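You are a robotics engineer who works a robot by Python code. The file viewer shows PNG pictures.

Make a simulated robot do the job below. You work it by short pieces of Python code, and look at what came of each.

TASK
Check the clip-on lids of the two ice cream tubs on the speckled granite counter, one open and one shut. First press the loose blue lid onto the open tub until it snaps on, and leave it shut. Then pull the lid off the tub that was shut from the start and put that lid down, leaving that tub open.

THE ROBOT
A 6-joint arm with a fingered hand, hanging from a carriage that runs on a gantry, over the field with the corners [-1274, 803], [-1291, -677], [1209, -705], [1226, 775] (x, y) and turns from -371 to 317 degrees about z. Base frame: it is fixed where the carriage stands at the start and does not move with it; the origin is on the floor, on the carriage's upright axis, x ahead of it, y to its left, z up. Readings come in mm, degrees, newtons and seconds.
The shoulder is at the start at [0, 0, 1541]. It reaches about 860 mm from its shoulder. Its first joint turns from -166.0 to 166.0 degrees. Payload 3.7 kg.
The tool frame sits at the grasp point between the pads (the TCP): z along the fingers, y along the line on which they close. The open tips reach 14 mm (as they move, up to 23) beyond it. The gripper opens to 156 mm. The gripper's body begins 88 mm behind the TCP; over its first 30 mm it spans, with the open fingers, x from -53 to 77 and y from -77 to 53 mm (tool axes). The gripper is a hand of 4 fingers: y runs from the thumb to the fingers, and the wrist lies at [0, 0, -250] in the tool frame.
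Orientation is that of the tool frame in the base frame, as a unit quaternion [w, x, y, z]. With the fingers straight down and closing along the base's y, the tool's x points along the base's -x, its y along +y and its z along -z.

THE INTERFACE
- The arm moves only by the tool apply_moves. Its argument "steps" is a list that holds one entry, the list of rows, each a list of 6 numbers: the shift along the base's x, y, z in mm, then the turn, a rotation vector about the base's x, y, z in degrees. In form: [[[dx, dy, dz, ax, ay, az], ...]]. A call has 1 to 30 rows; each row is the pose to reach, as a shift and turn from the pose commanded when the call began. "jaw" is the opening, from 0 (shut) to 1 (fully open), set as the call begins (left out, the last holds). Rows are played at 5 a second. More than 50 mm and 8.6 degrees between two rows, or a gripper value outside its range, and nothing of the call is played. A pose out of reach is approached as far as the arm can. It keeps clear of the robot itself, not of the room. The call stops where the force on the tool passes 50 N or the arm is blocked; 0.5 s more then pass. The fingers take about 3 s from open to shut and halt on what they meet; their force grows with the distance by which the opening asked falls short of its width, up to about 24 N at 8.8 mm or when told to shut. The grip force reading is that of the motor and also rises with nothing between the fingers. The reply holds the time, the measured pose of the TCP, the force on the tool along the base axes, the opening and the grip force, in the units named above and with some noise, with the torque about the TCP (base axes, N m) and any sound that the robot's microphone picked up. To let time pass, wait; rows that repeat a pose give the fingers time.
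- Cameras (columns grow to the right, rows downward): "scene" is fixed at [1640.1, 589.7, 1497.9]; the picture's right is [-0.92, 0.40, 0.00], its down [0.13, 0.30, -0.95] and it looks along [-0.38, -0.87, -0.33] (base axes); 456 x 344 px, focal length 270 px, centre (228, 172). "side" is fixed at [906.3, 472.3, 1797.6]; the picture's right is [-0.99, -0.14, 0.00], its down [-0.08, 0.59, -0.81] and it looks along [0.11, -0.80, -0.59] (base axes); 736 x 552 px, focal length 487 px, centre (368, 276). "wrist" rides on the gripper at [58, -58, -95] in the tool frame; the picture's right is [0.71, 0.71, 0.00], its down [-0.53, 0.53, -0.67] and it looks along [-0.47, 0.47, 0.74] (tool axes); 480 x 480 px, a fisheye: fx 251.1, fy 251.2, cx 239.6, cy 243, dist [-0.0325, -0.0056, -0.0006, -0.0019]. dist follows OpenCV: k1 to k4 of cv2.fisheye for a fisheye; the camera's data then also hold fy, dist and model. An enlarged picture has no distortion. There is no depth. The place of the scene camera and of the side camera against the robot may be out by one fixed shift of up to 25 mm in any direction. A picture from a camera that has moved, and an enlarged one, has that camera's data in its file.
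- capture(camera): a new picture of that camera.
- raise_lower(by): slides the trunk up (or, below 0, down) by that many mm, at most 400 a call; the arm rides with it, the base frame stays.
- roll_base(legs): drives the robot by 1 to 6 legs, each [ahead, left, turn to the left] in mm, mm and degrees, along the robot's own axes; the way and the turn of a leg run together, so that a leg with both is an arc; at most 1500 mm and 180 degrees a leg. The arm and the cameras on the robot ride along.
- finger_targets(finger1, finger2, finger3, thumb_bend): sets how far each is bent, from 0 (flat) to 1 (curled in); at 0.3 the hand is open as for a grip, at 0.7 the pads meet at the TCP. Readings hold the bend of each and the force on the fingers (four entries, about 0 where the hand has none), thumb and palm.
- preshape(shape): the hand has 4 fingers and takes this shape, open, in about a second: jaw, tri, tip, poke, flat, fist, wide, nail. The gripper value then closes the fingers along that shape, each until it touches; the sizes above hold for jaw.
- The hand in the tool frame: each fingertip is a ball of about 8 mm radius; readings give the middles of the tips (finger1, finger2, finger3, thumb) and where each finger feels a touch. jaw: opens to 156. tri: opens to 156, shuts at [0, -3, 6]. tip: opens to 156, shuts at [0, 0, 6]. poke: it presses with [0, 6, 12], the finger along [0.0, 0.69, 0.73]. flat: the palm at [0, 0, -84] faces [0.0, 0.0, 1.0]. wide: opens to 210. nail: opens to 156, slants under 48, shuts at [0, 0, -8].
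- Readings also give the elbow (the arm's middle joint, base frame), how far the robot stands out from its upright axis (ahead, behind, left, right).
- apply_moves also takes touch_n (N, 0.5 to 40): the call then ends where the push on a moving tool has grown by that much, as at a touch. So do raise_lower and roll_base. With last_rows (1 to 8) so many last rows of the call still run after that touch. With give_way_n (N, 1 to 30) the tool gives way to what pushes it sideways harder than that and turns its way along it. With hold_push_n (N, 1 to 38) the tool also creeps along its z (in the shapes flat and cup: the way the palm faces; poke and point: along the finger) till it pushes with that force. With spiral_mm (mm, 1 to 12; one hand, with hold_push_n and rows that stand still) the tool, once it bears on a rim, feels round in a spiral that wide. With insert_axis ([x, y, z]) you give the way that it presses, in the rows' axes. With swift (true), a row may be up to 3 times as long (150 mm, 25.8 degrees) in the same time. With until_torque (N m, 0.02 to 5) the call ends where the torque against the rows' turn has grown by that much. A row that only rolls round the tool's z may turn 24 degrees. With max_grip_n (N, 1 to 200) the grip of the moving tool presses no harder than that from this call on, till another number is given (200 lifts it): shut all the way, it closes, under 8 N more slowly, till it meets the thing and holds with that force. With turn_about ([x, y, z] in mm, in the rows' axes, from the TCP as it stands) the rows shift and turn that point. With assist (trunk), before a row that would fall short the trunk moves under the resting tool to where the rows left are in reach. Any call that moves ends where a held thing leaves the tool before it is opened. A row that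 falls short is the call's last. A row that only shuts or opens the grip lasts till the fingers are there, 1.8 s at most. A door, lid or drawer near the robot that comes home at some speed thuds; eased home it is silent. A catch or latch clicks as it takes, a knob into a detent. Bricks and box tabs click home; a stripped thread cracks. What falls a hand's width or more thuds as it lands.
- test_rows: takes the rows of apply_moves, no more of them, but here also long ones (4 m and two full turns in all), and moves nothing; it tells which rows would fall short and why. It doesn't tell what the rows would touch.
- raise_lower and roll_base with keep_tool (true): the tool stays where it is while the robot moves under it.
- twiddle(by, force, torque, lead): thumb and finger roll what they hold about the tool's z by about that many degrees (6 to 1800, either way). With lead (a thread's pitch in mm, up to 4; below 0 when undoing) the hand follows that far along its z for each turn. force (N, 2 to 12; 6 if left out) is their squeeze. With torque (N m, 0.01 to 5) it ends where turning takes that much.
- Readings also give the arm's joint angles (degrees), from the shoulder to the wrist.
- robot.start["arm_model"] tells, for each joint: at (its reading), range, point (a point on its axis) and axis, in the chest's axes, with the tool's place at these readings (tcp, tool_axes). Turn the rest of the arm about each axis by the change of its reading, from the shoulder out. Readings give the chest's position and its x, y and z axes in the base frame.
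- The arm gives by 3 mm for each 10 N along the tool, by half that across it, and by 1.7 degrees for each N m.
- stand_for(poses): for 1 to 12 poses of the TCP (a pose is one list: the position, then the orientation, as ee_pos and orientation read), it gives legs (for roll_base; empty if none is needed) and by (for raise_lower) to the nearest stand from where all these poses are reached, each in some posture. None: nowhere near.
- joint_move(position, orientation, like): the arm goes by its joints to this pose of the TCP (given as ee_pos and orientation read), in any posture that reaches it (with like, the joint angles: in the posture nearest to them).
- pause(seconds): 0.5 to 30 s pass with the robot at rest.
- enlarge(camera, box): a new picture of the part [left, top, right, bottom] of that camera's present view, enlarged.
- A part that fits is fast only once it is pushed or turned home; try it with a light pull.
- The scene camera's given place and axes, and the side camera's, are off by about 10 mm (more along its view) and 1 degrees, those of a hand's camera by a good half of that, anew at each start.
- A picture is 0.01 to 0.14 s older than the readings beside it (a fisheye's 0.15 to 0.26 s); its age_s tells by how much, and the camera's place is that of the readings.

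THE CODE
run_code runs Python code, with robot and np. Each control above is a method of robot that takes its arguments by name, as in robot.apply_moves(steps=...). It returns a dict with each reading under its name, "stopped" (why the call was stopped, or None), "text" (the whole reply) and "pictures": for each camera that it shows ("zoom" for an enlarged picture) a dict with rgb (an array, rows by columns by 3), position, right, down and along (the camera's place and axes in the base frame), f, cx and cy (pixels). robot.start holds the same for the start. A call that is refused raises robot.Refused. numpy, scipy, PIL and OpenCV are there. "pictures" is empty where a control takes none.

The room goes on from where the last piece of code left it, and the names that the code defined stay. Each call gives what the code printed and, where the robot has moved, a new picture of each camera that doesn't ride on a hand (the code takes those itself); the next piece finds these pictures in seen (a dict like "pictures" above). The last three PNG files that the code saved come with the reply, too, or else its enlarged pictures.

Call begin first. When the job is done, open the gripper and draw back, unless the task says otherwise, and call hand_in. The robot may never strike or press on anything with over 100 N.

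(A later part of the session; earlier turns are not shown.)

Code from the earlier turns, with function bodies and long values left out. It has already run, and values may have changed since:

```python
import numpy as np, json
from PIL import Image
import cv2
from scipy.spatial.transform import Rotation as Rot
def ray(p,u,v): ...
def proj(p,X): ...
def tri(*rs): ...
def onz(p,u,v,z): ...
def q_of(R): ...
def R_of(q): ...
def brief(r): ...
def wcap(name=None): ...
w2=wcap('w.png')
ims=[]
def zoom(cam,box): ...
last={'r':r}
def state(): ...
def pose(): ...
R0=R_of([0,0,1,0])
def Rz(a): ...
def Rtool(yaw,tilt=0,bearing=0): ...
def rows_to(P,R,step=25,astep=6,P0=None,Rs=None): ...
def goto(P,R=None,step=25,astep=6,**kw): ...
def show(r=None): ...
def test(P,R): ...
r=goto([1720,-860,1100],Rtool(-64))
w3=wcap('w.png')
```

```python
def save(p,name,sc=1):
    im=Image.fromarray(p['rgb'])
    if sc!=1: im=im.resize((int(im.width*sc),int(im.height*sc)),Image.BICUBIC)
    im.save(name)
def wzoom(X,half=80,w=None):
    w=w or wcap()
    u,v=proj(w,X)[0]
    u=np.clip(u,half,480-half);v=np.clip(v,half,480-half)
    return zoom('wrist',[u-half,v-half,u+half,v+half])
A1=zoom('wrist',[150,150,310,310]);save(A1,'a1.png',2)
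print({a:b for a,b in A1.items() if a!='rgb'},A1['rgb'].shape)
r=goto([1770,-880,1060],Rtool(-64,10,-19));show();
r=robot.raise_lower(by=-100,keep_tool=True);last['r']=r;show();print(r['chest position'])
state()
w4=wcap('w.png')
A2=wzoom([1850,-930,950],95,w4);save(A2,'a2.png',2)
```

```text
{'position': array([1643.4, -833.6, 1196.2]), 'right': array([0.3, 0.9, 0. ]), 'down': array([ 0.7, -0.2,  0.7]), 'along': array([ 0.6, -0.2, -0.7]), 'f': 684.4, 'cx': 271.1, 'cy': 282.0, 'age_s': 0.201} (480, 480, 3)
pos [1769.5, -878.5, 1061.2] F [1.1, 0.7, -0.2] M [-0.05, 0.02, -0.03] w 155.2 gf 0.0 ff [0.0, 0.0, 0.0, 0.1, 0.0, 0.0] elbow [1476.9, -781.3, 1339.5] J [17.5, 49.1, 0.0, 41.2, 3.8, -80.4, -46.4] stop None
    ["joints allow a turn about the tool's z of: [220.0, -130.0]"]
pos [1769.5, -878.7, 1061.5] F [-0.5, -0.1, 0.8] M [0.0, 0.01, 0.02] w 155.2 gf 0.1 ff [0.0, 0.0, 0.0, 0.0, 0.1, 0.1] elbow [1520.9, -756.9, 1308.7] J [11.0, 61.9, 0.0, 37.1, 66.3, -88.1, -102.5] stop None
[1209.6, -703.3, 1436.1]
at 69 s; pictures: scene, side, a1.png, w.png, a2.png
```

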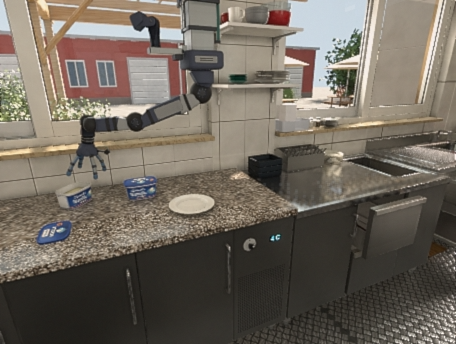

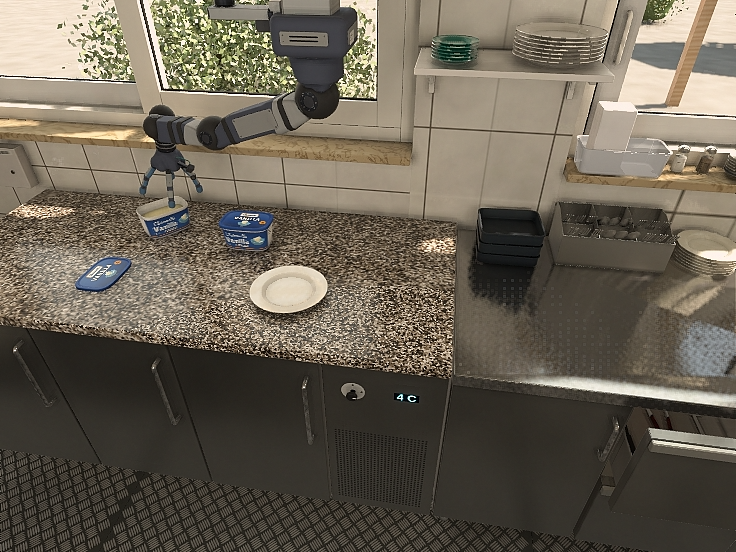

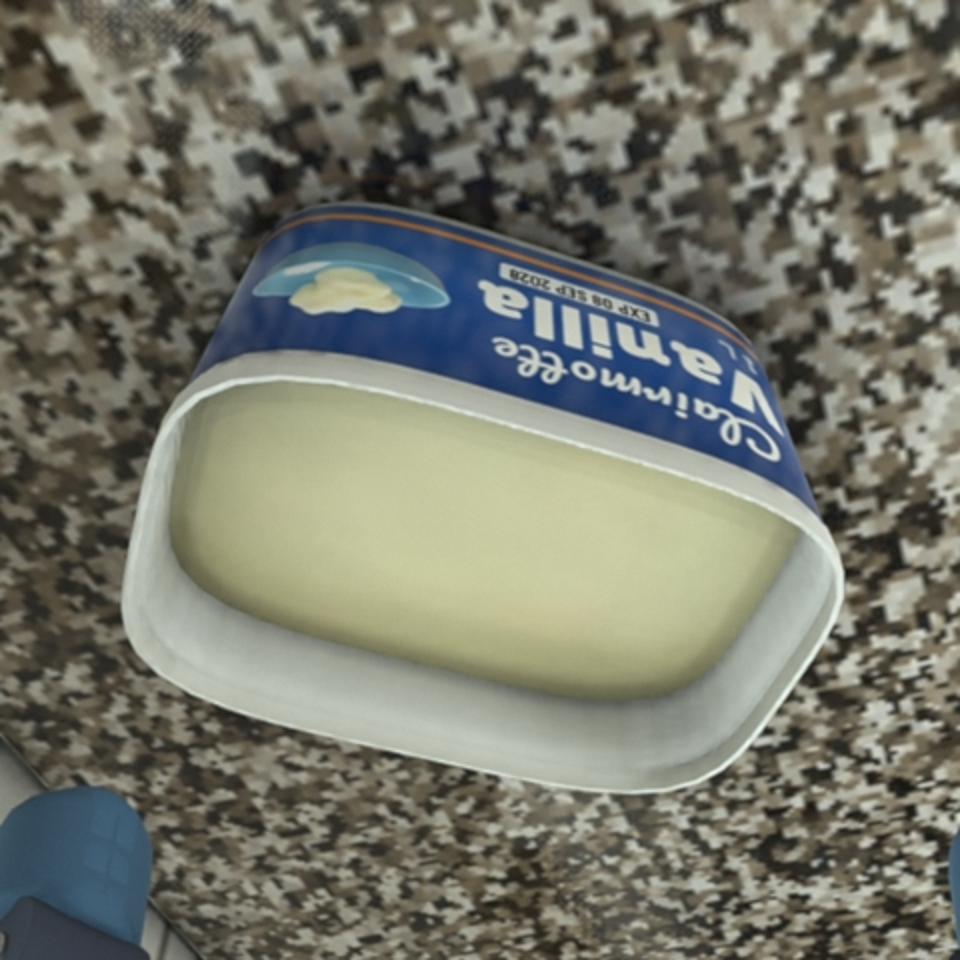

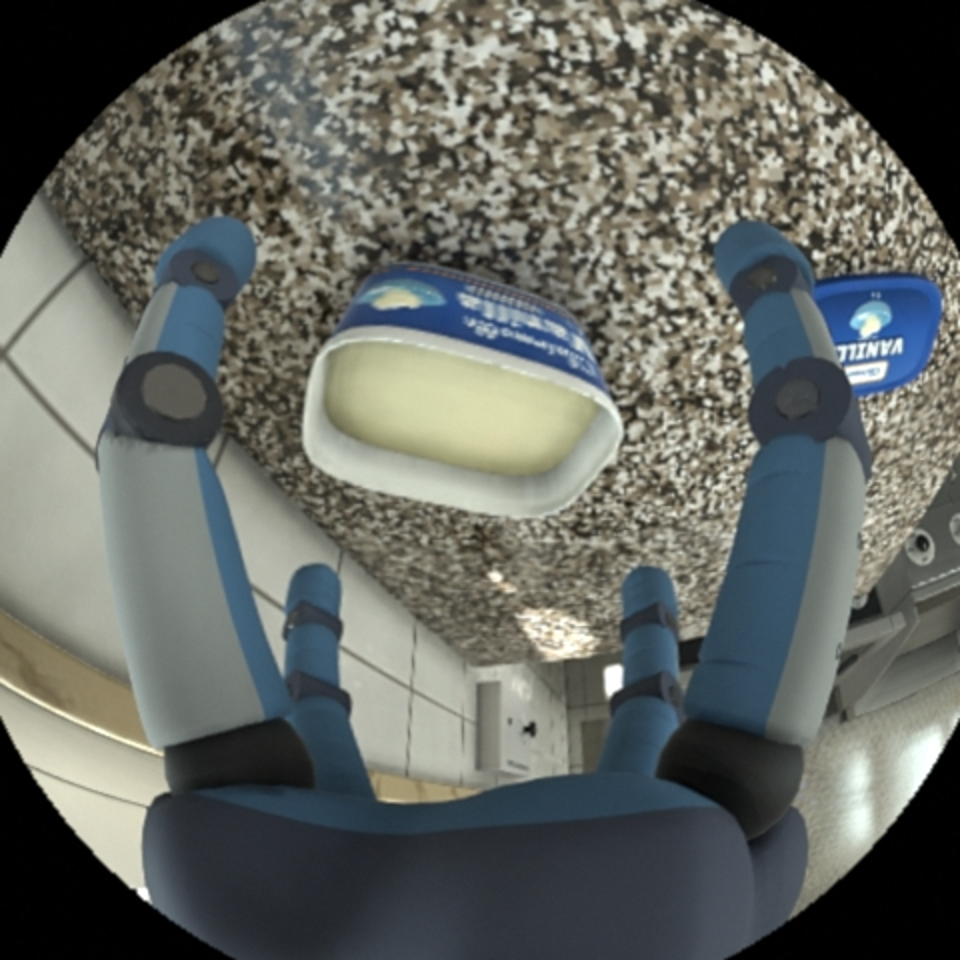

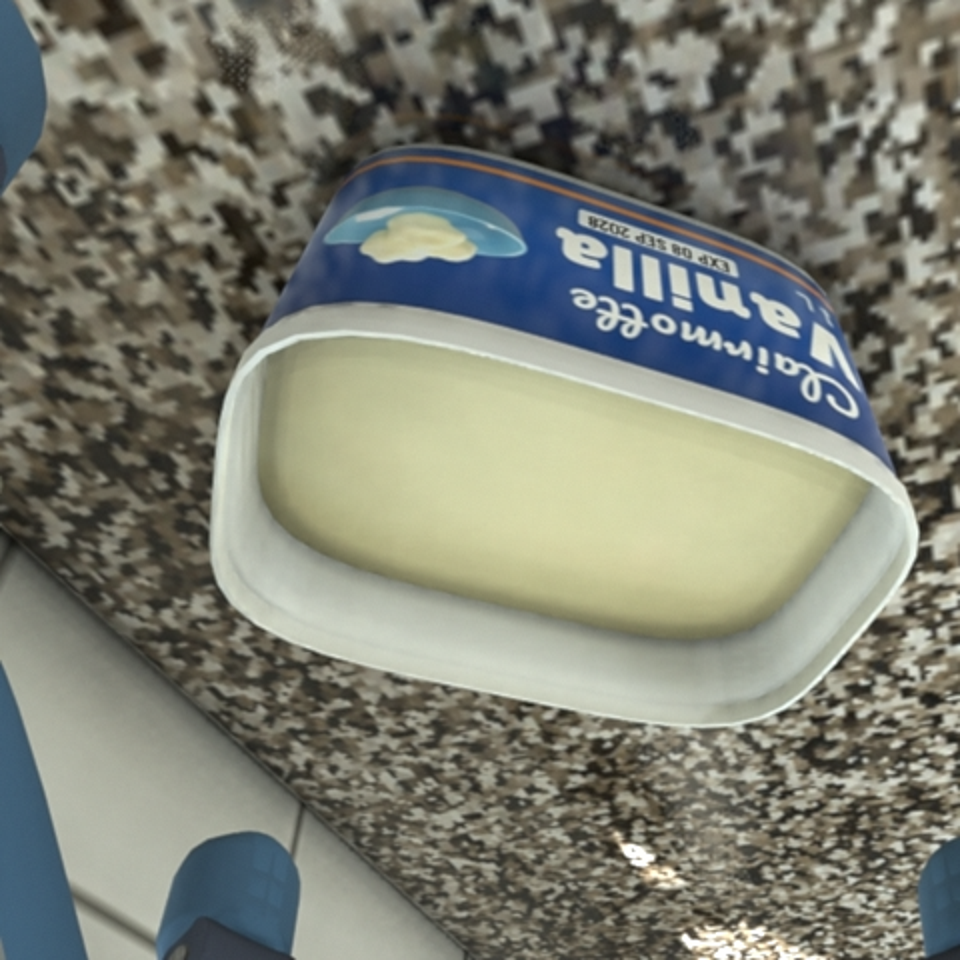

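```python
from scipy.optimize import least_squares
am=robot.start['arm_model']
def fk(J,chest=None,pts=False):
    T=np.eye(4);P=[]
    for i in range(7):
        a=np.array(am['axis'][i],float);p=np.array(am['point'][i],float)
        P.append(T[:3,:3]@p+T[:3,3])
        if np.linalg.norm(a)<.5: continue
        Rm=Rot.from_rotvec(a/np.linalg.norm(a)*np.radians(J[i]-am['at'][i])).as_matrix()
        Ti=np.eye(4);Ti[:3,:3]=Rm;Ti[:3,3]=p-Rm@p;T=T@Ti
    p=T[:3,:3]@np.array(am['tcp'])+T[:3,3];R=T[:3,:3]@np.array(am['tool_axes']).T
    cp,cR=chest if chest is not None else (np.array(last['r']['chest position']),np.array(last['r']['chest axes']).T)
    if pts: return cR@p+cp,cR@R,[cR@x+cp for x in P]
    return cR@p+cp,cR@R
print(fk(last['r']['joint angles'])[0],last['r']['ee_pos'])
def ik(P,R,cz=None,J0=None):
    cp=np.array(last['r']['chest position']);cR=np.array(last['r']['chest axes']).T
    if cz: cp=np.array([cp[0],cp[1],cz])
    b=np.degrees(np.arctan2(P[1]-cp[1],P[0]-cp[0]))
    best=None
    for j7 in (-100,0,100):
        x0=np.array([-b,55,45,0,-70,j7]) if J0 is None else np.delete(np.array(J0,float),2)
        def f(x):
            p,Rm=fk(np.insert(x,2,0),(cp,cR));return np.r_[p-P,200*Rot.from_matrix(Rm@R.T).as_rotvec(),1e-4*x[3]]
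        lo=[-164,-66,14,-84,-115,-172];hi=[164,124,147,84,115,172]
        o=least_squares(f,np.clip(x0,np.array(lo)+.1,np.array(hi)-.1),bounds=(lo,hi))
        if best is None or o.cost<best.cost-1e-3: best=o
    J=np.insert(best.x,2,0)
    return J,round(float(np.linalg.norm(best.fun)),1),fk(J,(cp,cR),True)[2][3]
# features on the open tub
print(tri(ray(A1,253/2,293/2),ray(A2,326/2,241/2)),tri(ray(A1,450/2,301/2),ray(A2,526/2,246/2)),tri(ray(A1,657/2,326/2),ray(A2,737/2,278/2)))
def rrect(L,W,rad,n=200,bul=0):
    pts=[]
    for k,(sx,sy) in enumerate([(1,1),(-1,1),(-1,-1),(1,-1)]):
        a=np.linspace(0,np.pi/2,12)+k*np.pi/2
        pts+=list(np.c_[sx*(L/2-rad)+rad*np.cos(a),sy*(W/2-rad)+rad*np.sin(a)])
    pts.append(pts[0]);pts=np.array(pts)
    sdist=np.r_[0,np.cumsum(np.linalg.norm(np.diff(pts,axis=0),axis=1))];t=np.linspace(0,sdist[-1],n)
    return np.c_[np.interp(t,sdist,pts[:,0]),np.interp(t,sdist,pts[:,1])]
rim1=np.array([(122,600),(130,650),(180,690),(260,722),(400,758),(540,786),(620,794),(700,782),(750,748),(810,660),(845,590),(835,545),(790,505),(700,472),(550,428),(400,392),(300,374),(230,378),(180,402),(155,440),(135,520)])/2
rim2=np.array([(210,530),(215,580),(255,622),(340,657),(480,692),(620,720),(710,727),(780,712),(830,675),(890,595),(918,545),(905,500),(860,465),(760,428),(620,385),(480,348),(370,329),(300,332),(250,358),(228,395),(215,460)])/2
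for z in (940,950,960,970):
    for A,rim in((A1,rim1),(A2,rim2)):
        P=np.array([onz(A,u,v,z)[:2] for u,v in rim]);print(z,cv2.minAreaRect(P.astype(np.float32)))
```

```text
[1769.9 -880.9 1060.7] [1769.2, -878.7, 1061.1]
(array([1793.3, -961.3,  890.5]), [1.3, 1.3]) (array([1851.4, -933.9,  816.6]), [0.7, 0.7]) (array([1811.8, -862.1,  930.4]), [1.6, 1.6])
940 ((1873.094970703125, -927.66943359375), (178.31195068359375, 124.76441192626953), 52.160667419433594)
940 ((1879.116943359375, -928.4301147460938), (186.41424560546875, 127.07930755615234), 51.844947814941406)
950 ((1864.1297607421875, -923.997802734375), (171.35214233398438, 119.8946304321289), 52.16053009033203)
950 ((1869.1805419921875, -924.3656005859375), (177.14447021484375, 120.76010131835938), 51.84495544433594)
960 ((1855.1640625, -920.3259887695312), (164.3922882080078, 115.02482604980469), 52.1606559753418)
960 ((1859.2445068359375, -920.3014526367188), (167.87478637695312, 114.44096374511719), 51.844913482666016)
970 ((1846.1986083984375, -916.6541748046875), (157.43231201171875, 110.15499877929688), 52.16059112548828)
970 ((1849.308349609375, -916.2374267578125), (158.60513305664062, 108.12171173095703), 51.84492111206055)
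at 69 s; pictures: none, as the robot has not moved
```

```python
def jmove(P,R,dry=False):
    J,e,el=ik(np.array(P,float),R)
    J0=np.array(last['r']['joint angles'])
    tips=np.array(last['r']['fingertips'])
    path=[fk(J0+(J-J0)*t) for t in np.linspace(0,1,11)]
    T=np.vstack([p+tips@Rm.T for p,Rm in path])
    print('J',J,'err',e,'elbow',el,'tips box',T.min(0),T.max(0))
    if dry or e>2: return
    r=robot.joint_move(position=[float(x) for x in P],orientation=q_of(R),like=[float(x) for x in J]);last['r']=r;show();return r
state()
jmove([1765,-760,1060],Rtool(-110))
state()
w5=wcap('w.png')
A3=wzoom([1857,-920,950],100,w5);save(A3,'a1.png',2)
```

```text
J [   6.5   53.8    0.    53.7    0.  -107.5   14.2] err 0.0 elbow [1502.6 -733.2 1264. ] tips box [1684.3 -958.1 1040.1] [1876.2 -679.3 1066.5]
pos [1765.8, -760.3, 1059.7] F [0.8, 0.7, 0.2] M [0.0, 0.01, 0.0] w 155.2 gf 0.0 ff [0.2, 0.0, 0.0, 0.0, 0.0, 0.0] elbow [1502.0, -731.4, 1261.5] J [6.6, 53.9, 0.0, 53.8, 0.1, -107.7, 14.0] stop None
at 73 s; pictures: scene, side, w.png, a1.png
```

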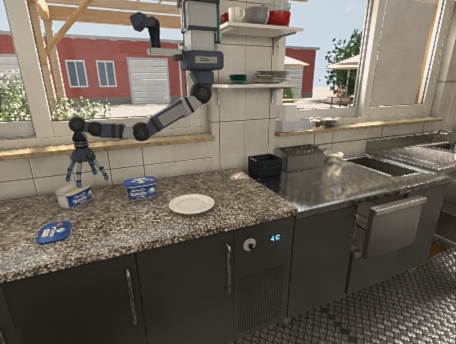

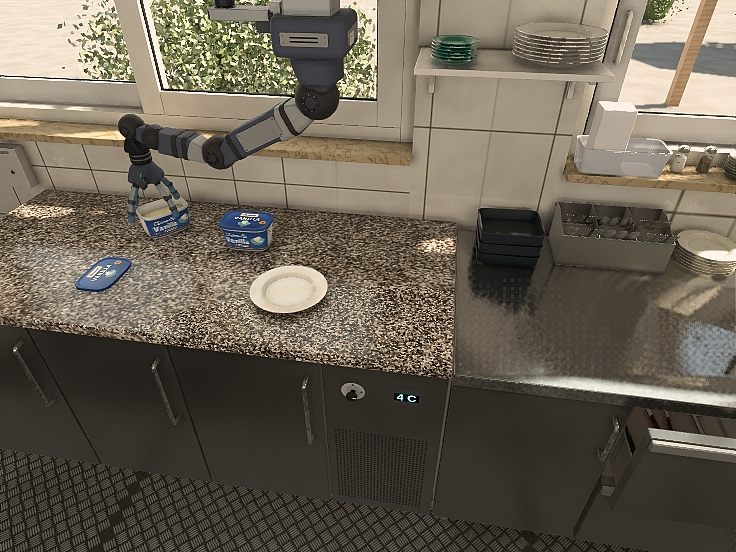

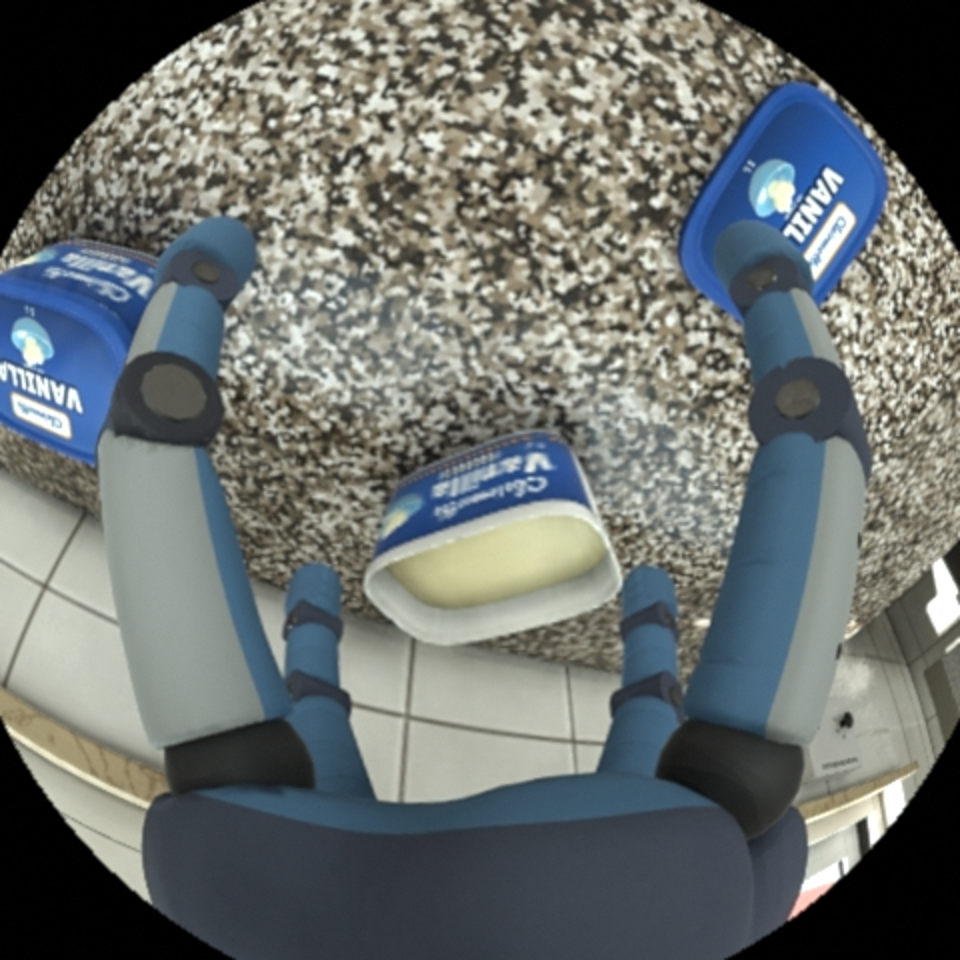

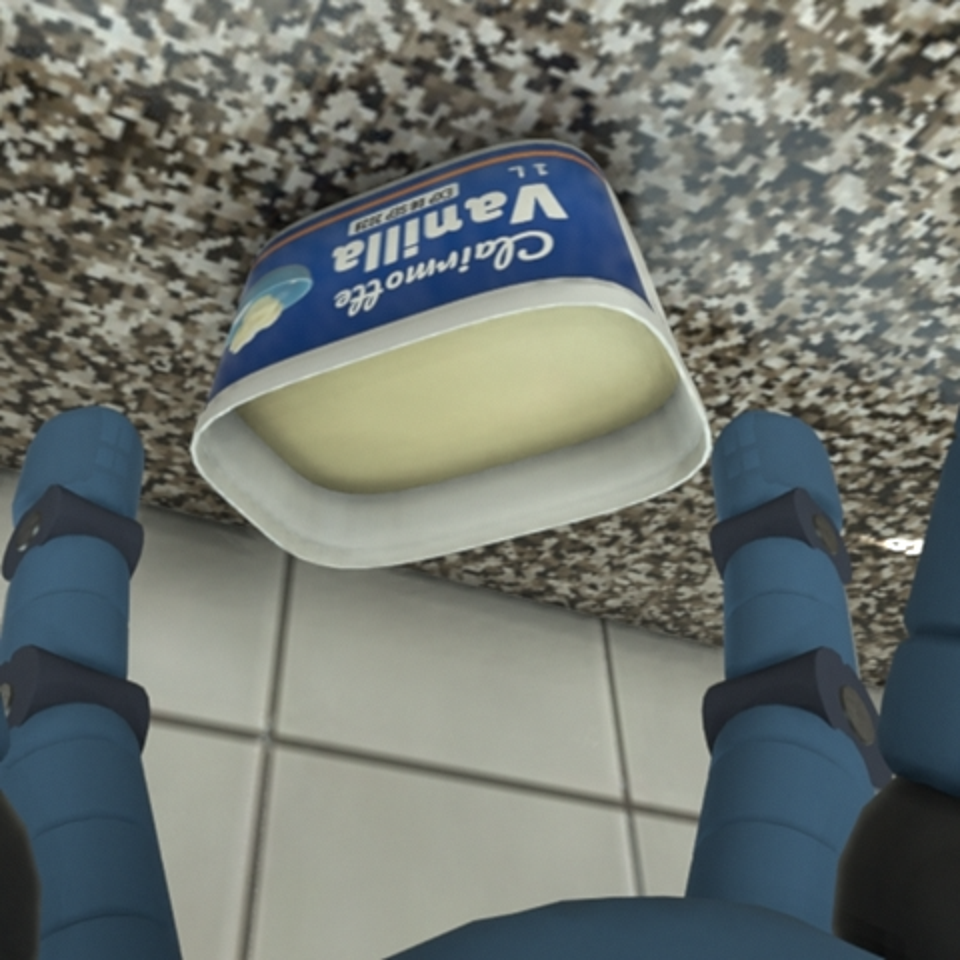

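```python
cal=[]
def grab():
    state();w=wcap();cal.append((w,pose()));return w
cal.append((w5,pose()))
for P,yaw in [([1760,-700,1060],-50),([1760,-640,1060],0),([1740,-640,1050],60)]:
    goto(P,Rtool(yaw));show();w=grab()
    if yaw==-50: L1=wzoom([1905,-630,880],80,w);save(L1,'a1.png',2)
    if yaw==0: L2=wzoom([1905,-630,880],80,w)
r=robot.raise_lower(by=-90);last['r']=r;show();grab()
for P,yaw in [([1745,-700,960],0),([1770,-640,960],-45),([1760,-580,960],-100)]:
    goto(P,Rtool(yaw));show();w=grab()
    if yaw==-45: L3=wzoom([1905,-630,880],100,w);save(L3,'a2.png',2)
    if yaw==-100: L4=wzoom([1905,-630,880],100,w)
save(w,'w.png',2)
```

```text
pos [1759.1, -698.7, 1060.6] F [0.1, 0.2, -0.4] M [0.01, -0.01, -0.01] w 155.2 gf 0.0 ff [0.0, 0.1, 0.1, 0.1, 0.0, 0.0] elbow [1499.2, -698.7, 1251.7] J [0.4, 51.8, 0.0, 58.5, 0.0, -110.1, -39.6] stop None
    ["joints allow a turn about the tool's z of: [210.0, -130.0]"]
pos [1759.7, -640.6, 1059.5] F [0.0, -0.1, -0.1] M [0.01, -0.01, 0.02] w 155.2 gf 0.0 ff [0.1, 0.1, 0.0, 0.0, 0.0, 0.0] elbow [1497.9, -667.3, 1257.1] J [-5.7, 52.8, 0.0, 55.9, 0.1, -108.8, -83.8] stop None
    ["joints allow a turn about the tool's z of: [250.0, -90.0]"]
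pos [1740.2, -641.1, 1049.8] F [-0.4, 0.8, 0.6] M [-0.02, 0.03, 0.01] w 155.2 gf 0.1 ff [0.1, 0.0, 0.0, 0.0, 0.1, 0.0] elbow [1482.9, -670.2, 1234.3] J [-5.9, 47.9, 0.0, 64.2, 0.0, -112.1, -143.6] stop None
    ["joints allow a turn about the tool's z of: [310.0, -30.0]"]
pos [1740.1, -641.0, 962.4] F [0.1, 0.3, -0.1] M [0.02, -0.02, -0.01] w 155.2 gf 0.0 ff [0.0, 0.0, 0.1, 0.0, 0.0, 0.1] elbow [1481.7, -671.1, 1143.3] J [-5.9, 48.1, 0.0, 64.2, 0.0, -112.2, -143.5] stop None
pos [1745.7, -700.6, 959.0] F [0.9, -0.3, 0.2] M [-0.01, -0.02, 0.05] w 155.2 gf 0.0 ff [0.0, 0.0, 0.0, 0.1, 0.0, 0.1] elbow [1486.4, -700.4, 1141.2] J [0.6, 48.5, 0.0, 62.9, -0.2, -111.6, -89.6] stop None
    ["joints allow a turn about the tool's z of: [260.0, -80.0]"]
pos [1769.4, -641.4, 961.1] F [0.8, -0.4, -0.3] M [0.03, 0.0, 0.0] w 155.2 gf 0.0 ff [0.1, 0.0, 0.0, 0.0, 0.1, 0.0] elbow [1506.8, -669.1, 1176.9] J [-5.5, 54.9, 0.0, 49.6, -0.6, -104.5, -38.1] stop None
    ["joints allow a turn about the tool's z of: [210.0, -130.0]"]
pos [1760.2, -580.8, 960.0] F [-0.6, 0.2, 0.0] M [0.01, -0.02, -0.04] w 155.2 gf 0.0 ff [0.0, 0.0, 0.1, 0.0, 0.0, 0.0] elbow [1500.3, -637.0, 1179.0] J [-11.8, 55.2, 0.0, 48.8, -0.4, -103.9, 23.3] stop None
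    ["joints allow a turn about the tool's z of: [150.0, -190.0]"]
at 92 s; pictures: scene, side, a1.png, a2.png, w.png
```

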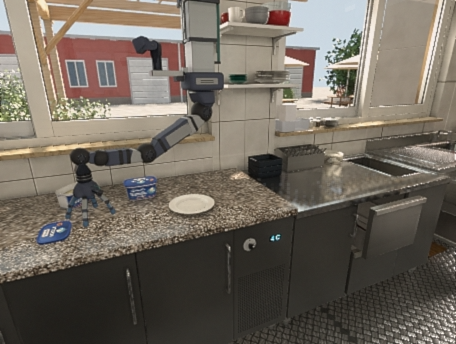

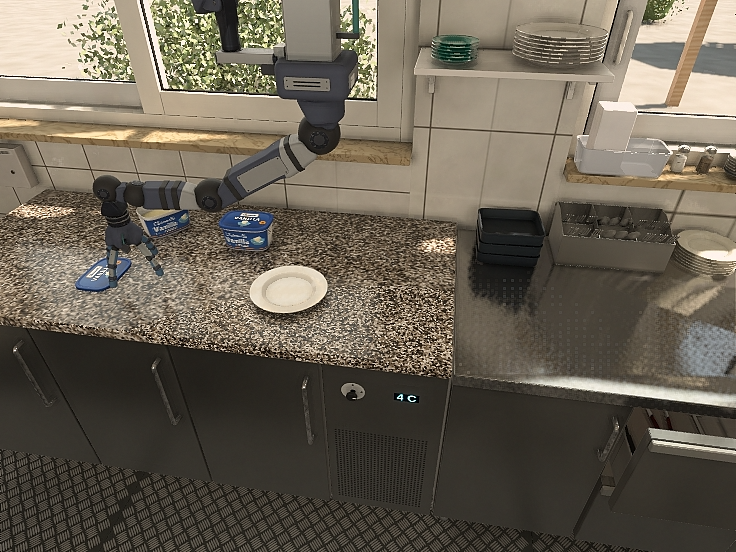

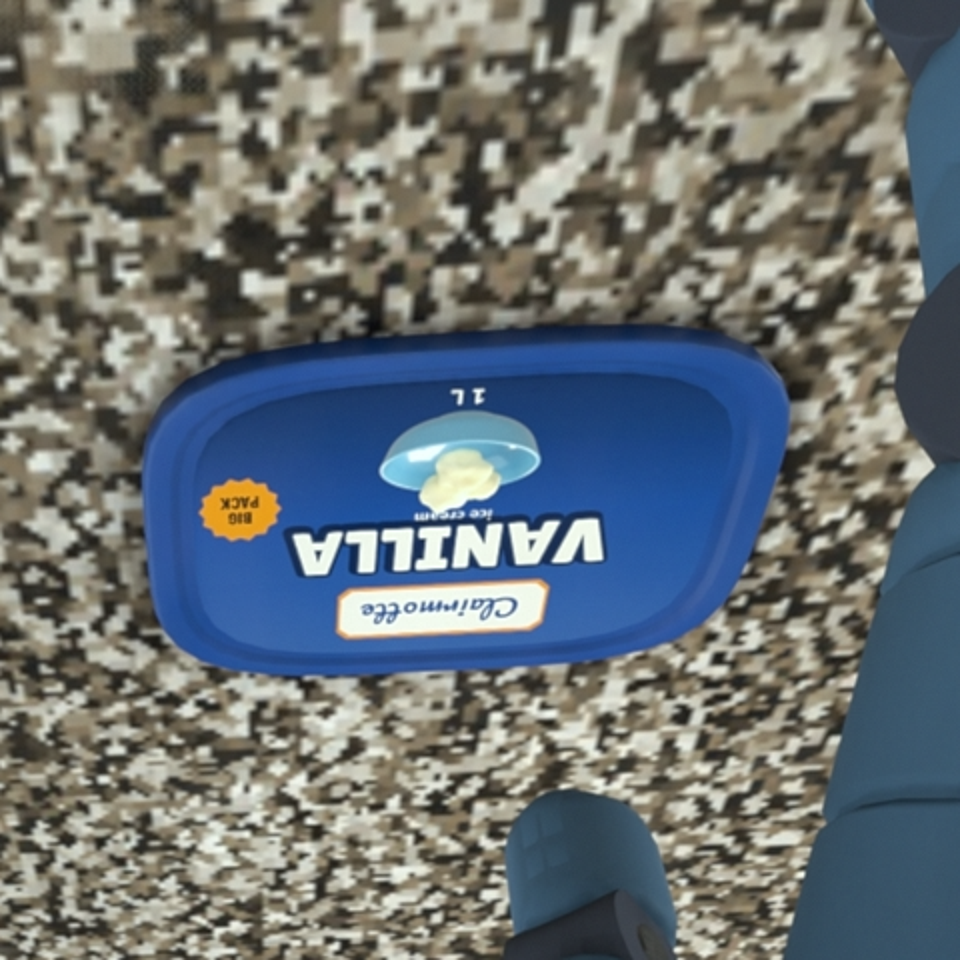

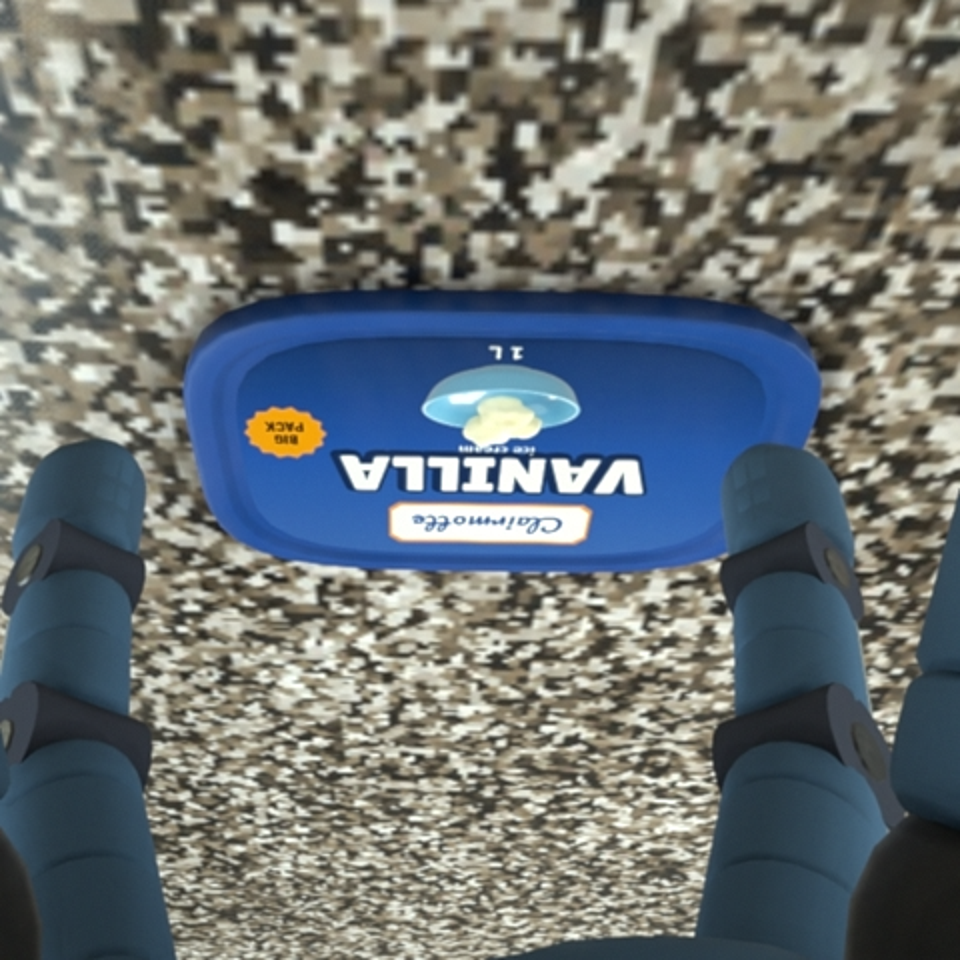

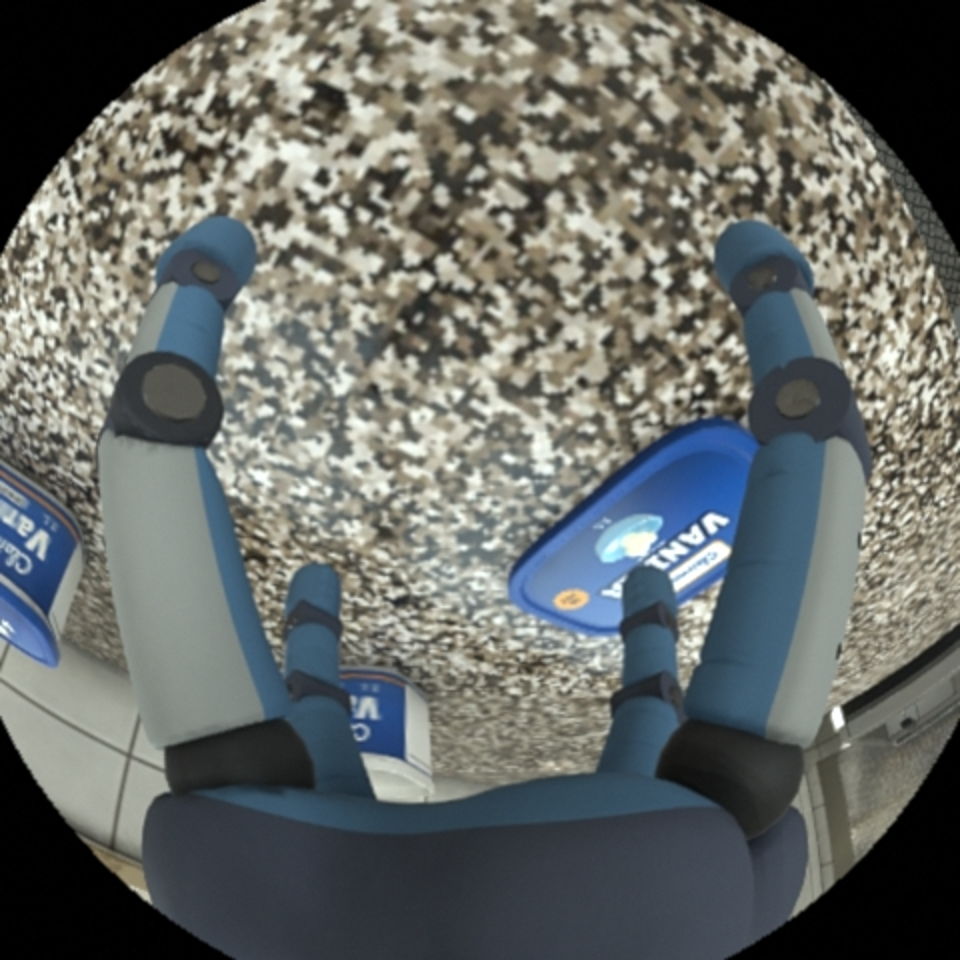

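```python
def ortho(p,z,x0,x1,y0,y1,res=1.0):
    xs=np.arange(x0,x1,res)+res/2;ys=np.arange(y1,y0,-res)-res/2
    X,Y=np.meshgrid(xs,ys);P=np.c_[X.ravel(),Y.ravel(),np.full(X.size,z)]
    uv=proj(p,P)-0.5
    if p.get('model')!='fisheye': uv[(P-p['position'])@p['along']<1]=-10
    im=cv2.remap(p['rgb'],uv[:,0].reshape(X.shape).astype(np.float32),uv[:,1].reshape(X.shape).astype(np.float32),cv2.INTER_CUBIC)
    return im
def rays(p,uv):
    uv=np.asarray(uv,float)
    if p.get('model')=='fisheye':
        x=(uv[:,0]-p['cx'])/p['f'];y=(uv[:,1]-p['cy'])/p['fy'];td=np.hypot(x,y)+1e-12;k=p['dist'];t=td.copy()
        for i in range(15): t=td/(1+k[0]*t**2+k[1]*t**4+k[2]*t**6+k[3]*t**8)
        d=np.c_[x/td*np.sin(t),y/td*np.sin(t),np.cos(t)]
    else:
        d=np.c_[(uv[:,0]-p['cx'])/p['f'],(uv[:,1]-p['cy'])/p['f'],np.ones(len(uv))];d/=np.linalg.norm(d,axis=1)[:,None]
    return d
def camR(p): return np.c_[p['right'],p['down'],p['along']]
def corr(p,c):
    q=dict(p);Rm=camR(p);q['position']=np.array(p['position'])+Rm@c[:3];R2=Rm@Rot.from_rotvec(np.radians(c[3:6])).as_matrix()
    q['right'],q['down'],q['along']=R2.T;return q
def hit(p,uv,z):
    d=rays(p,uv)@camR(p).T;o=np.array(p['position']);return o+d*((z-o[2])/d[:,2])[:,None]
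sift=cv2.SIFT_create(4000)
feat=[];B=(1450,2050,-1000,-400)
views=[c[0] for c in cal]+[w2,w3,w4]
for w in views:
    im=ortho(w,870,*B);g=cv2.cvtColor(im,cv2.COLOR_RGB2GRAY)
    kp,de=sift.detectAndCompute(g,None)
    P=np.array([[B[0]+k.pt[0]+.5,B[3]-k.pt[1]-.5,870] for k in kp]);uv=proj(w,P)
    ok=(np.hypot(uv[:,0]-240,uv[:,1]-243)<235)&(np.linalg.norm(P[:,:2]-w['position'][:2],axis=1)<1.2*(w['position'][2]-870))
    col=im[np.clip((B[3]-P[:,1]).astype(int),0,599),np.clip((P[:,0]-B[0]).astype(int),0,599)].astype(int)
    ok&=(col[:,2]-col[:,0]<15)&(np.linalg.norm(P[:,:2]-[1905,-630],axis=1)>110)
    feat.append((P[ok],uv[ok],de[ok]))
M=[]
bf=cv2.BFMatcher()
for i in range(len(views)):
    for j in range(i):
        m=[a for a,b in bf.knnMatch(feat[i][2],feat[j][2],k=2) if a.distance<.7*b.distance]
        m=[a for a in m if np.linalg.norm(feat[i][0][a.queryIdx]-feat[j][0][a.trainIdx])<25]
        if len(m)>15:
            m=m[::max(1,len(m)//60)]
            M.append((i,j,feat[i][1][[a.queryIdx for a in m]],feat[j][1][[a.trainIdx for a in m]]))
print(len(M),sum(len(m[2]) for m in M))
def res(x):
    V=[corr(corr(w,x[:6]),x[7+6*k:13+6*k]) for k,w in enumerate(views)]
    out=[(hit(V[i],a,x[6])-hit(V[j],b,x[6]))[:,:2].ravel()*.5 for i,j,a,b in M]
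    pr=(x[7:].reshape(-1,6)/[.4,.4,.4,.1,.1,.1]).ravel()
    return np.concatenate(out+[pr,x[:3]/8])
x0=np.r_[np.zeros(6),870,np.zeros(6*len(views))]
print('before',np.median(abs(res(x0)))*2)
o=least_squares(res,x0,loss='soft_l1',f_scale=1.0,max_nfev=25)
np.set_printoptions(precision=2,suppress=True)
print(o.x[:7],np.median(abs(o.fun))*2);print(o.x[7:].reshape(-1,6))
print(np.sqrt(np.diag(np.linalg.inv(o.jac.T@o.jac)))[:7])
CC=o.x[:6].copy()
```

```text
55 3499
before 3.290693417431953
[ -1.01   0.38  -9.57  -0.73  -0.02  -0.59 883.32] 0.14157206193408456
[[-0.37  0.04 -1.01  0.05  0.    0.02]
 [-0.05  0.35  0.21 -0.03 -0.    0.01]
 [ 0.01 -1.11  0.25  0.01  0.01 -0.02]
 [ 0.27  0.05 -0.03 -0.02  0.03  0.02]
 [-0.01  0.28 -0.56 -0.03  0.01 -0.03]
 [ 0.11 -0.22  0.93  0.01  0.02  0.03]
 [ 0.15 -0.09  0.21  0.06 -0.04  0.  ]
 [ 0.11  0.37 -1.36  0.03  0.03  0.02]
 [-0.4   0.02 -0.12  0.02  0.07 -0.07]
 [ 0.23 -0.09  0.34 -0.09 -0.07  0.08]
 [-0.18 -0.13  0.   -0.02 -0.07 -0.06]]
[0.31 2.84 3.07 0.05 0.11 0.12 4.31]
at 92 s; pictures: none, as the robot has not moved
```

```python
goto([1740,-600,950],Rtool(-45));show()
r=robot.raise_lower(by=-30);last['r']=r;show()
p,R=pose()
r=goto([1740,-600,865],Rtool(-45),step=2,touch_n=2.5);show()
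r=state();show();print(r['fingertips'],r['mean force'],r['orientation'])
p,R=pose();print(p+np.array(r['fingertips'])@R.T)
r=goto(p+[0,0,30]);show()
```

```text
pos [1739.5, -597.3, 951.0] F [-0.5, 0.4, -0.4] M [0.0, -0.01, 0.0] w 155.2 gf 0.1 ff [0.0, 0.0, 0.1, 0.0, 0.0, 0.1] elbow [1481.2, -647.9, 1144.4] J [-10.4, 48.5, 0.0, 60.7, -0.4, -108.9, -33.3] stop None
    ["joints allow a turn about the tool's z of: [200.0, -140.0]"]
pos [1739.4, -598.1, 920.9] F [0.4, 0.5, 0.1] M [-0.03, -0.01, 0.01] w 155.2 gf 0.0 ff [0.0, 0.0, 0.0, 0.0, 0.0, 0.0] elbow [1479.1, -648.1, 1115.7] J [-10.3, 48.3, 0.0, 60.6, -0.4, -108.7, -33.2] stop None
STOPPED stopped in row 16: the force on the tool changed by as much as was asked; the commanded pose now lies on the row's line, as far along as the tool got
pos [1740.5, -599.5, 893.4] F [-0.4, 0.6, 1.4] M [-0.01, 0.01, -0.01] w 155.2 gf 0.0 ff [0.3, 0.4, 0.2, 0.0, 0.2, 0.0] elbow [1477.1, -648.3, 1114.2] J [-10.2, 47.6, 0.0, 56.2, -0.4, -103.6, -33.8] stop stopped in row 16: the force on the tool changed by as much as was asked; the commanded pose now lies on the row's line, as far along as the tool got
    ['touch: [[86.2, -0.4, 13.1], [0.0, 86.9, 14.5], -, -]', "joints allow a turn about the tool's z of: [200.0, -140.0]", "stopped in row 16: the force on the tool changed by as much as was asked; the commanded pose now lies on the row's line, as far along as the tool got"]
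pos [1740.5, -599.5, 893.4] F [0.1, -0.9, 0.4] M [0.05, 0.05, -0.01] w 155.1 gf 0.1 ff [0.9, 0.2, 0.2, 0.0, 0.0, 0.1] elbow [1477.1, -648.3, 1114.2] J [-10.2, 47.7, 0.0, 56.1, -0.5, -103.6, -33.8] stop None
    ['mean force: [-0.03, 0.09, 1.37]', 'touch: [[86.1, 0.6, 12.7], -, -, -]']
[[86.2, 0.8, 5.3], [-1.6, 86.4, 5.7], [-86.0, 0.4, 6.3], [-0.6, -85.7, 6.5]] [-0.03, 0.09, 1.37] [0.001, 0.382, 0.924, 0.0]
[[1680.04 -538.07  887.94]
 [1802.65 -539.46  887.77]
 [1801.69 -659.95  887.26]
 [1680.42 -660.61  886.84]]
pos [1738.6, -599.2, 922.6] F [0.8, -0.5, -1.2] M [0.04, 0.02, 0.03] w 155.0 gf 0.1 ff [0.0, 0.0, 0.0, 0.0, 0.1, 0.0] elbow [1480.8, -648.6, 1118.4] J [-10.3, 48.6, 0.0, 60.4, -0.4, -108.8, -33.7] stop None
    ["joints allow a turn about the tool's z of: [200.0, -140.0]"]
at 101 s; pictures: scene, side
```

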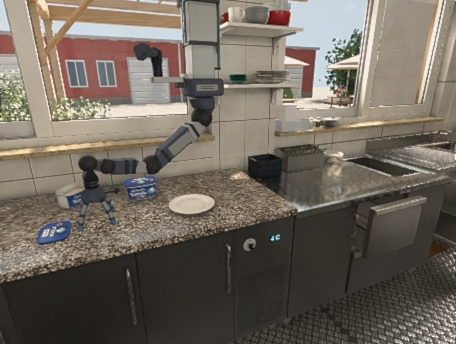

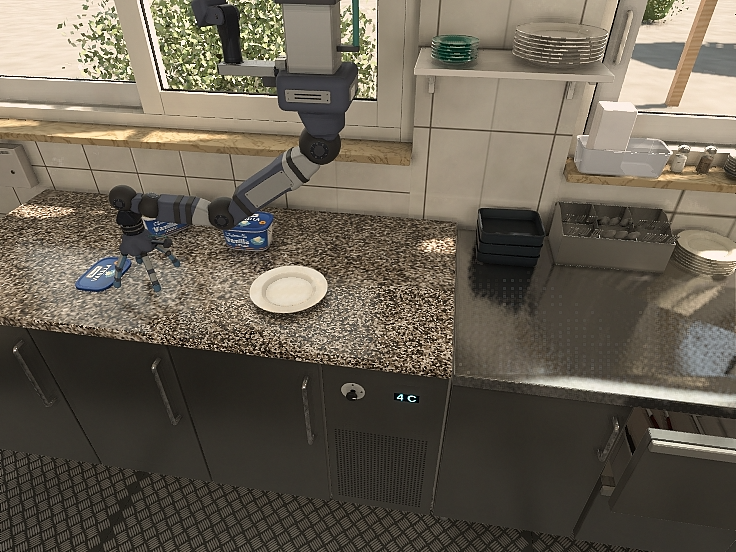

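```python
ZC=879.7
o=least_squares(lambda x:np.r_[res(x),(x[6]-ZC)*20],o.x,loss='soft_l1',f_scale=1.0,max_nfev=25)
CC=o.x[:6].copy();print(o.x[:7])
def C(p): return corr(p,CC)
def outline(L,W,rad,bul,n=240):
    P=rrect(L,W,rad,n)
    return np.c_[P[:,0]*(1-bul*(P[:,1]/(W/2))**2),P[:,1]*(1-bul*(P[:,0]/(L/2))**2)]
def place(P2,x,y,z,a): return np.c_[P2,np.zeros(len(P2))]@Rz(a).T+[x,y,z]
def d2poly(pts,poly):
    a=poly[:-1];b=poly[1:];ab=b-a
    t=np.clip(((pts[:,None]-a)*ab).sum(-1)/((ab*ab).sum(-1)+1e-12),0,1)
    D=pts[:,None]-(a+t[...,None]*ab);d=np.linalg.norm(D,axis=-1);k=d.argmin(1);i=np.arange(len(pts))
    sg=np.sign(ab[k,0]*D[i,k,1]-ab[k,1]*D[i,k,0])
    return d[i,k]*sg
rim3=np.array([(191,448),(200,475),(240,515),(290,553),(340,568),(400,564),(500,541),(600,513),(670,488),(704,464),(711,440),(695,395),(668,338),(640,312),(590,302),(520,308),(400,340),(300,377),(230,403),(200,425)])/2
obs=[(C(A1),rim1),(C(A2),rim2),(C(A3),rim3)]
def f(x): 
    P=place(outline(*x[4:8]),*x[:4]);return np.concatenate([d2poly(r,proj(p,P)) for p,r in obs])
ot=least_squares(f,[1857,-920,960,52,165,115,25,0.03]);print(ot.x,np.std(ot.fun));TUB=ot.x.copy()
def bluemask(p):
    im=cv2.GaussianBlur(p['rgb'],(3,3),0).astype(float);R_,G_,B_=im[...,0],im[...,1],im[...,2]
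    return ((B_-R_>0.42*B_)&(B_-G_>0.3*B_)&(B_>30)).astype(np.uint8)
def bluecont(p,seed):
    m=cv2.morphologyEx(bluemask(p),cv2.MORPH_OPEN,np.ones((3,3)))
    cs,_=cv2.findContours(m,cv2.RETR_EXTERNAL,cv2.CHAIN_APPROX_NONE)
    u,v=proj(p,seed)[0]
    c=max(cs,key=lambda c:cv2.contourArea(c)*(1 if cv2.pointPolygonTest(cv2.convexHull(c),(float(u),float(v)),False)>0 else .01))
    return c[:,0].astype(float)+.5
def sil(p,P0,P1):
    uv=np.vstack([proj(p,P0),proj(p,P1)]);h=cv2.convexHull(uv.astype(np.float32))[:,0].astype(float);return np.vstack([h,h[:1]])
lobs=[(C(L),bluecont(C(L),[1895,-635,888])[::8]) for L in (L1,L2,L3,L4)]
def f(x):
    O=outline(*x[4:8]);P0=place(O,x[0],x[1],ZC,x[3]);P1=place(O,*x[:4])
    return np.concatenate([d2poly(c,sil(p,P0,P1)) for p,c in lobs])
ol=least_squares(f,[1895,-635,890,88,170,120,28,0.03],loss='cauchy',f_scale=1.5);print(ol.x,np.median(abs(ol.fun)));LID=ol.x.copy()
def draw(p,curves,sc=2):
    im=cv2.resize(p['rgb'],None,fx=sc,fy=sc,interpolation=cv2.INTER_CUBIC)
    for P,col in curves: cv2.polylines(im,[np.round((proj(p,P)*sc-.5)*16).astype(np.int32)],False,col,1,cv2.LINE_AA,4)
    return im
O=outline(*LID[4:8])
ims=[draw(C(L),[(place(O,LID[0],LID[1],ZC,LID[3]),(255,0,0)),(place(O,*LID[:4]),(0,255,0))],1) for L in (L1,L2,L3,L4)]
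Image.fromarray(np.vstack([np.hstack(ims[:2]),np.hstack(ims[2:])])).save('a1.png')
ims=[draw(p,[(place(outline(*TUB[4:8]),*TUB[:4]),(255,0,0))],1) for p,_ in obs]
Image.fromarray(np.hstack(ims)).save('a2.png')
```

```text
[ -1.13  -1.99  -7.02  -0.73   0.02  -0.64 879.7 ]
[1850.2  -919.17  969.29   52.54  164.08  113.68   25.05    0.08] 1.174804988315479
[1909.88 -621.09  890.91   90.24  177.07  120.     23.18    2.26] 3.4765852374749286
at 101 s; pictures: a1.png, a2.png
```

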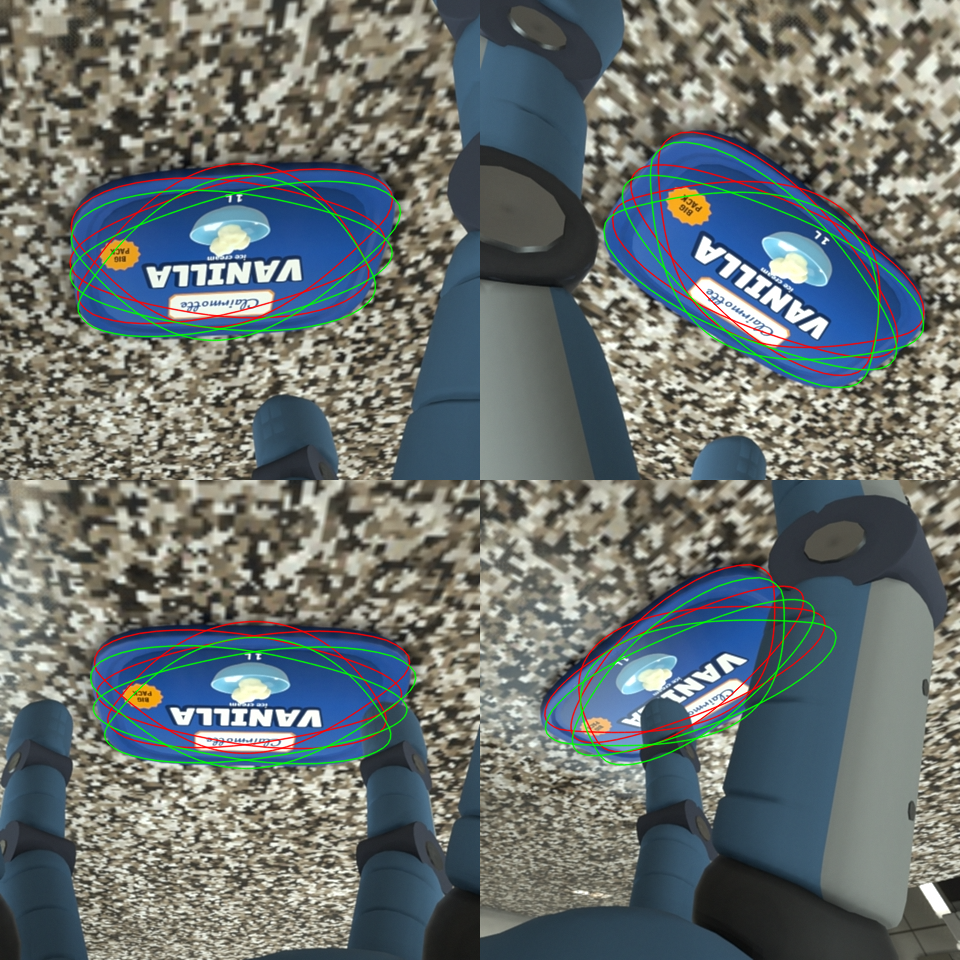

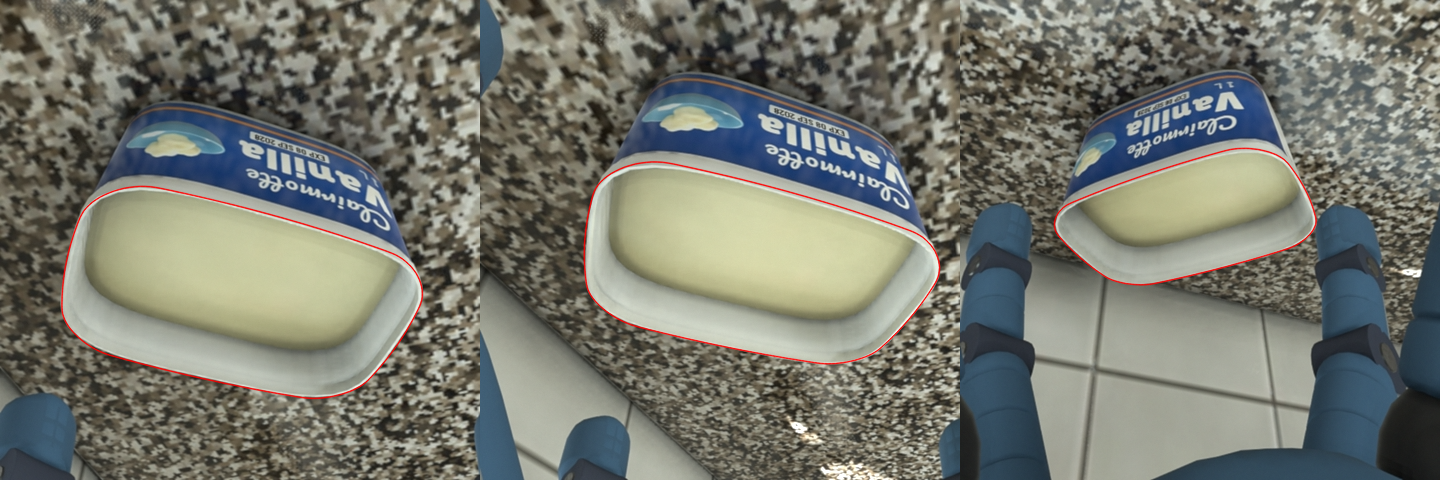

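```python
def bluemask(p):
    im=cv2.GaussianBlur(p['rgb'],(3,3),0).astype(float);R_,G_,B_=im[...,0],im[...,1],im[...,2]
    return ((B_-R_>0.4*B_)&(B_-G_>0.3*B_)&(B_>25)&(G_-R_<0.75*(B_-G_))).astype(np.uint8)
lobs=[(C(L),bluecont(C(L),[1905,-625,888])[::8]) for L in (L1,L2,L3,L4)]
def f(x):
    O=outline(*x[4:8]);P0=place(O,x[0],x[1],ZC,x[3]);P1=place(O,*x[:4])
    return np.concatenate([d2poly(c,sil(p,P0,P1)) for p,c in lobs])
ol=least_squares(f,[1909,-621,890,90,174,122,28,0.07],bounds=([0,-2000,882,0,100,100,10,0],[3000,0,900,180,200,200,45,.15]),loss='cauchy',f_scale=1.5);print(ol.x,np.median(abs(ol.fun)));LID=ol.x.copy()
O=outline(*LID[4:8])
ims=[draw(C(L),[(place(O,LID[0],LID[1],ZC,LID[3]),(255,0,0)),(place(O,*LID[:4]),(0,255,0))],1) for L in (L1,L2,L3,L4)]
Image.fromarray(np.vstack([np.hstack(ims[:2]),np.hstack(ims[2:])])).save('a1.png')
for P,t,b in [([1880,-625,900],25,6.6),([1850,-919,940],22,-18.5),([1850,-919,940],18,-18.5)]:
    for cz in (1200,1250,1316): print(P,t,cz,ik(np.array(P),Rtool(-45,t,b),cz))
```

```text
[1912.22 -621.43  886.58   90.4   173.87  120.54   27.4     0.1 ] 1.3721338966900274
[1880, -625, 900] 25 1200 (array([ -6.68,  59.78,   0.  ,  52.35,   6.59, -87.12, -44.27]), 0.0, array([1517.15, -662.09, 1059.56]))
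[1880, -625, 900] 25 1250 (array([ -5.8 ,  57.03,   0.  ,  47.39,  -0.23, -79.42, -38.26]), 0.0, array([1510.67, -667.61, 1094.8 ]))
[1880, -625, 900] 25 1316 (array([ -5.82,  57.13,   0.  ,  33.01,  -0.08, -65.15, -38.39]), 0.0, array([1510.95, -667.47, 1161.36]))
[1850, -919, 940] 22 1200 (array([ 19.28,  66.73,   0.  ,  46.82,   1.19, -91.56, -64.76]), 0.0, array([1517.45, -805.79, 1098.22]))
[1850, -919, 940] 22 1250 (array([ 19.7 ,  63.24,   0.  ,  43.65,  -2.1 , -84.9 , -61.86]), 0.0, array([1510.26, -805.79, 1128.58]))
[1850, -919, 940] 22 1316 (array([ 19.48,  61.76,   0.  ,  32.71,  -0.35, -72.48, -63.42]), 0.0, array([1507.6 , -803.6 , 1186.41]))
[1850, -919, 940] 18 1200 (array([ 18.58,  73.43,   0.  ,  32.97,   6.94, -88.4 , -69.84]), 0.0, array([1527.89, -804.95, 1136.93]))
[1850, -919, 940] 18 1250 (array([ 19.5 ,  70.59,   0.  ,  28.58,  -0.62, -81.19, -63.17]), 0.0, array([1522.85, -808.94, 1170.41]))
[1850, -919, 940] 18 1316 (array([ 19.45,  70.7 ,   0.  ,  14.  ,  -0.18, -65.84, -63.56]), 4.2, array([1523.09, -808.69, 1237.03]))
at 101 s; pictures: a1.png
```

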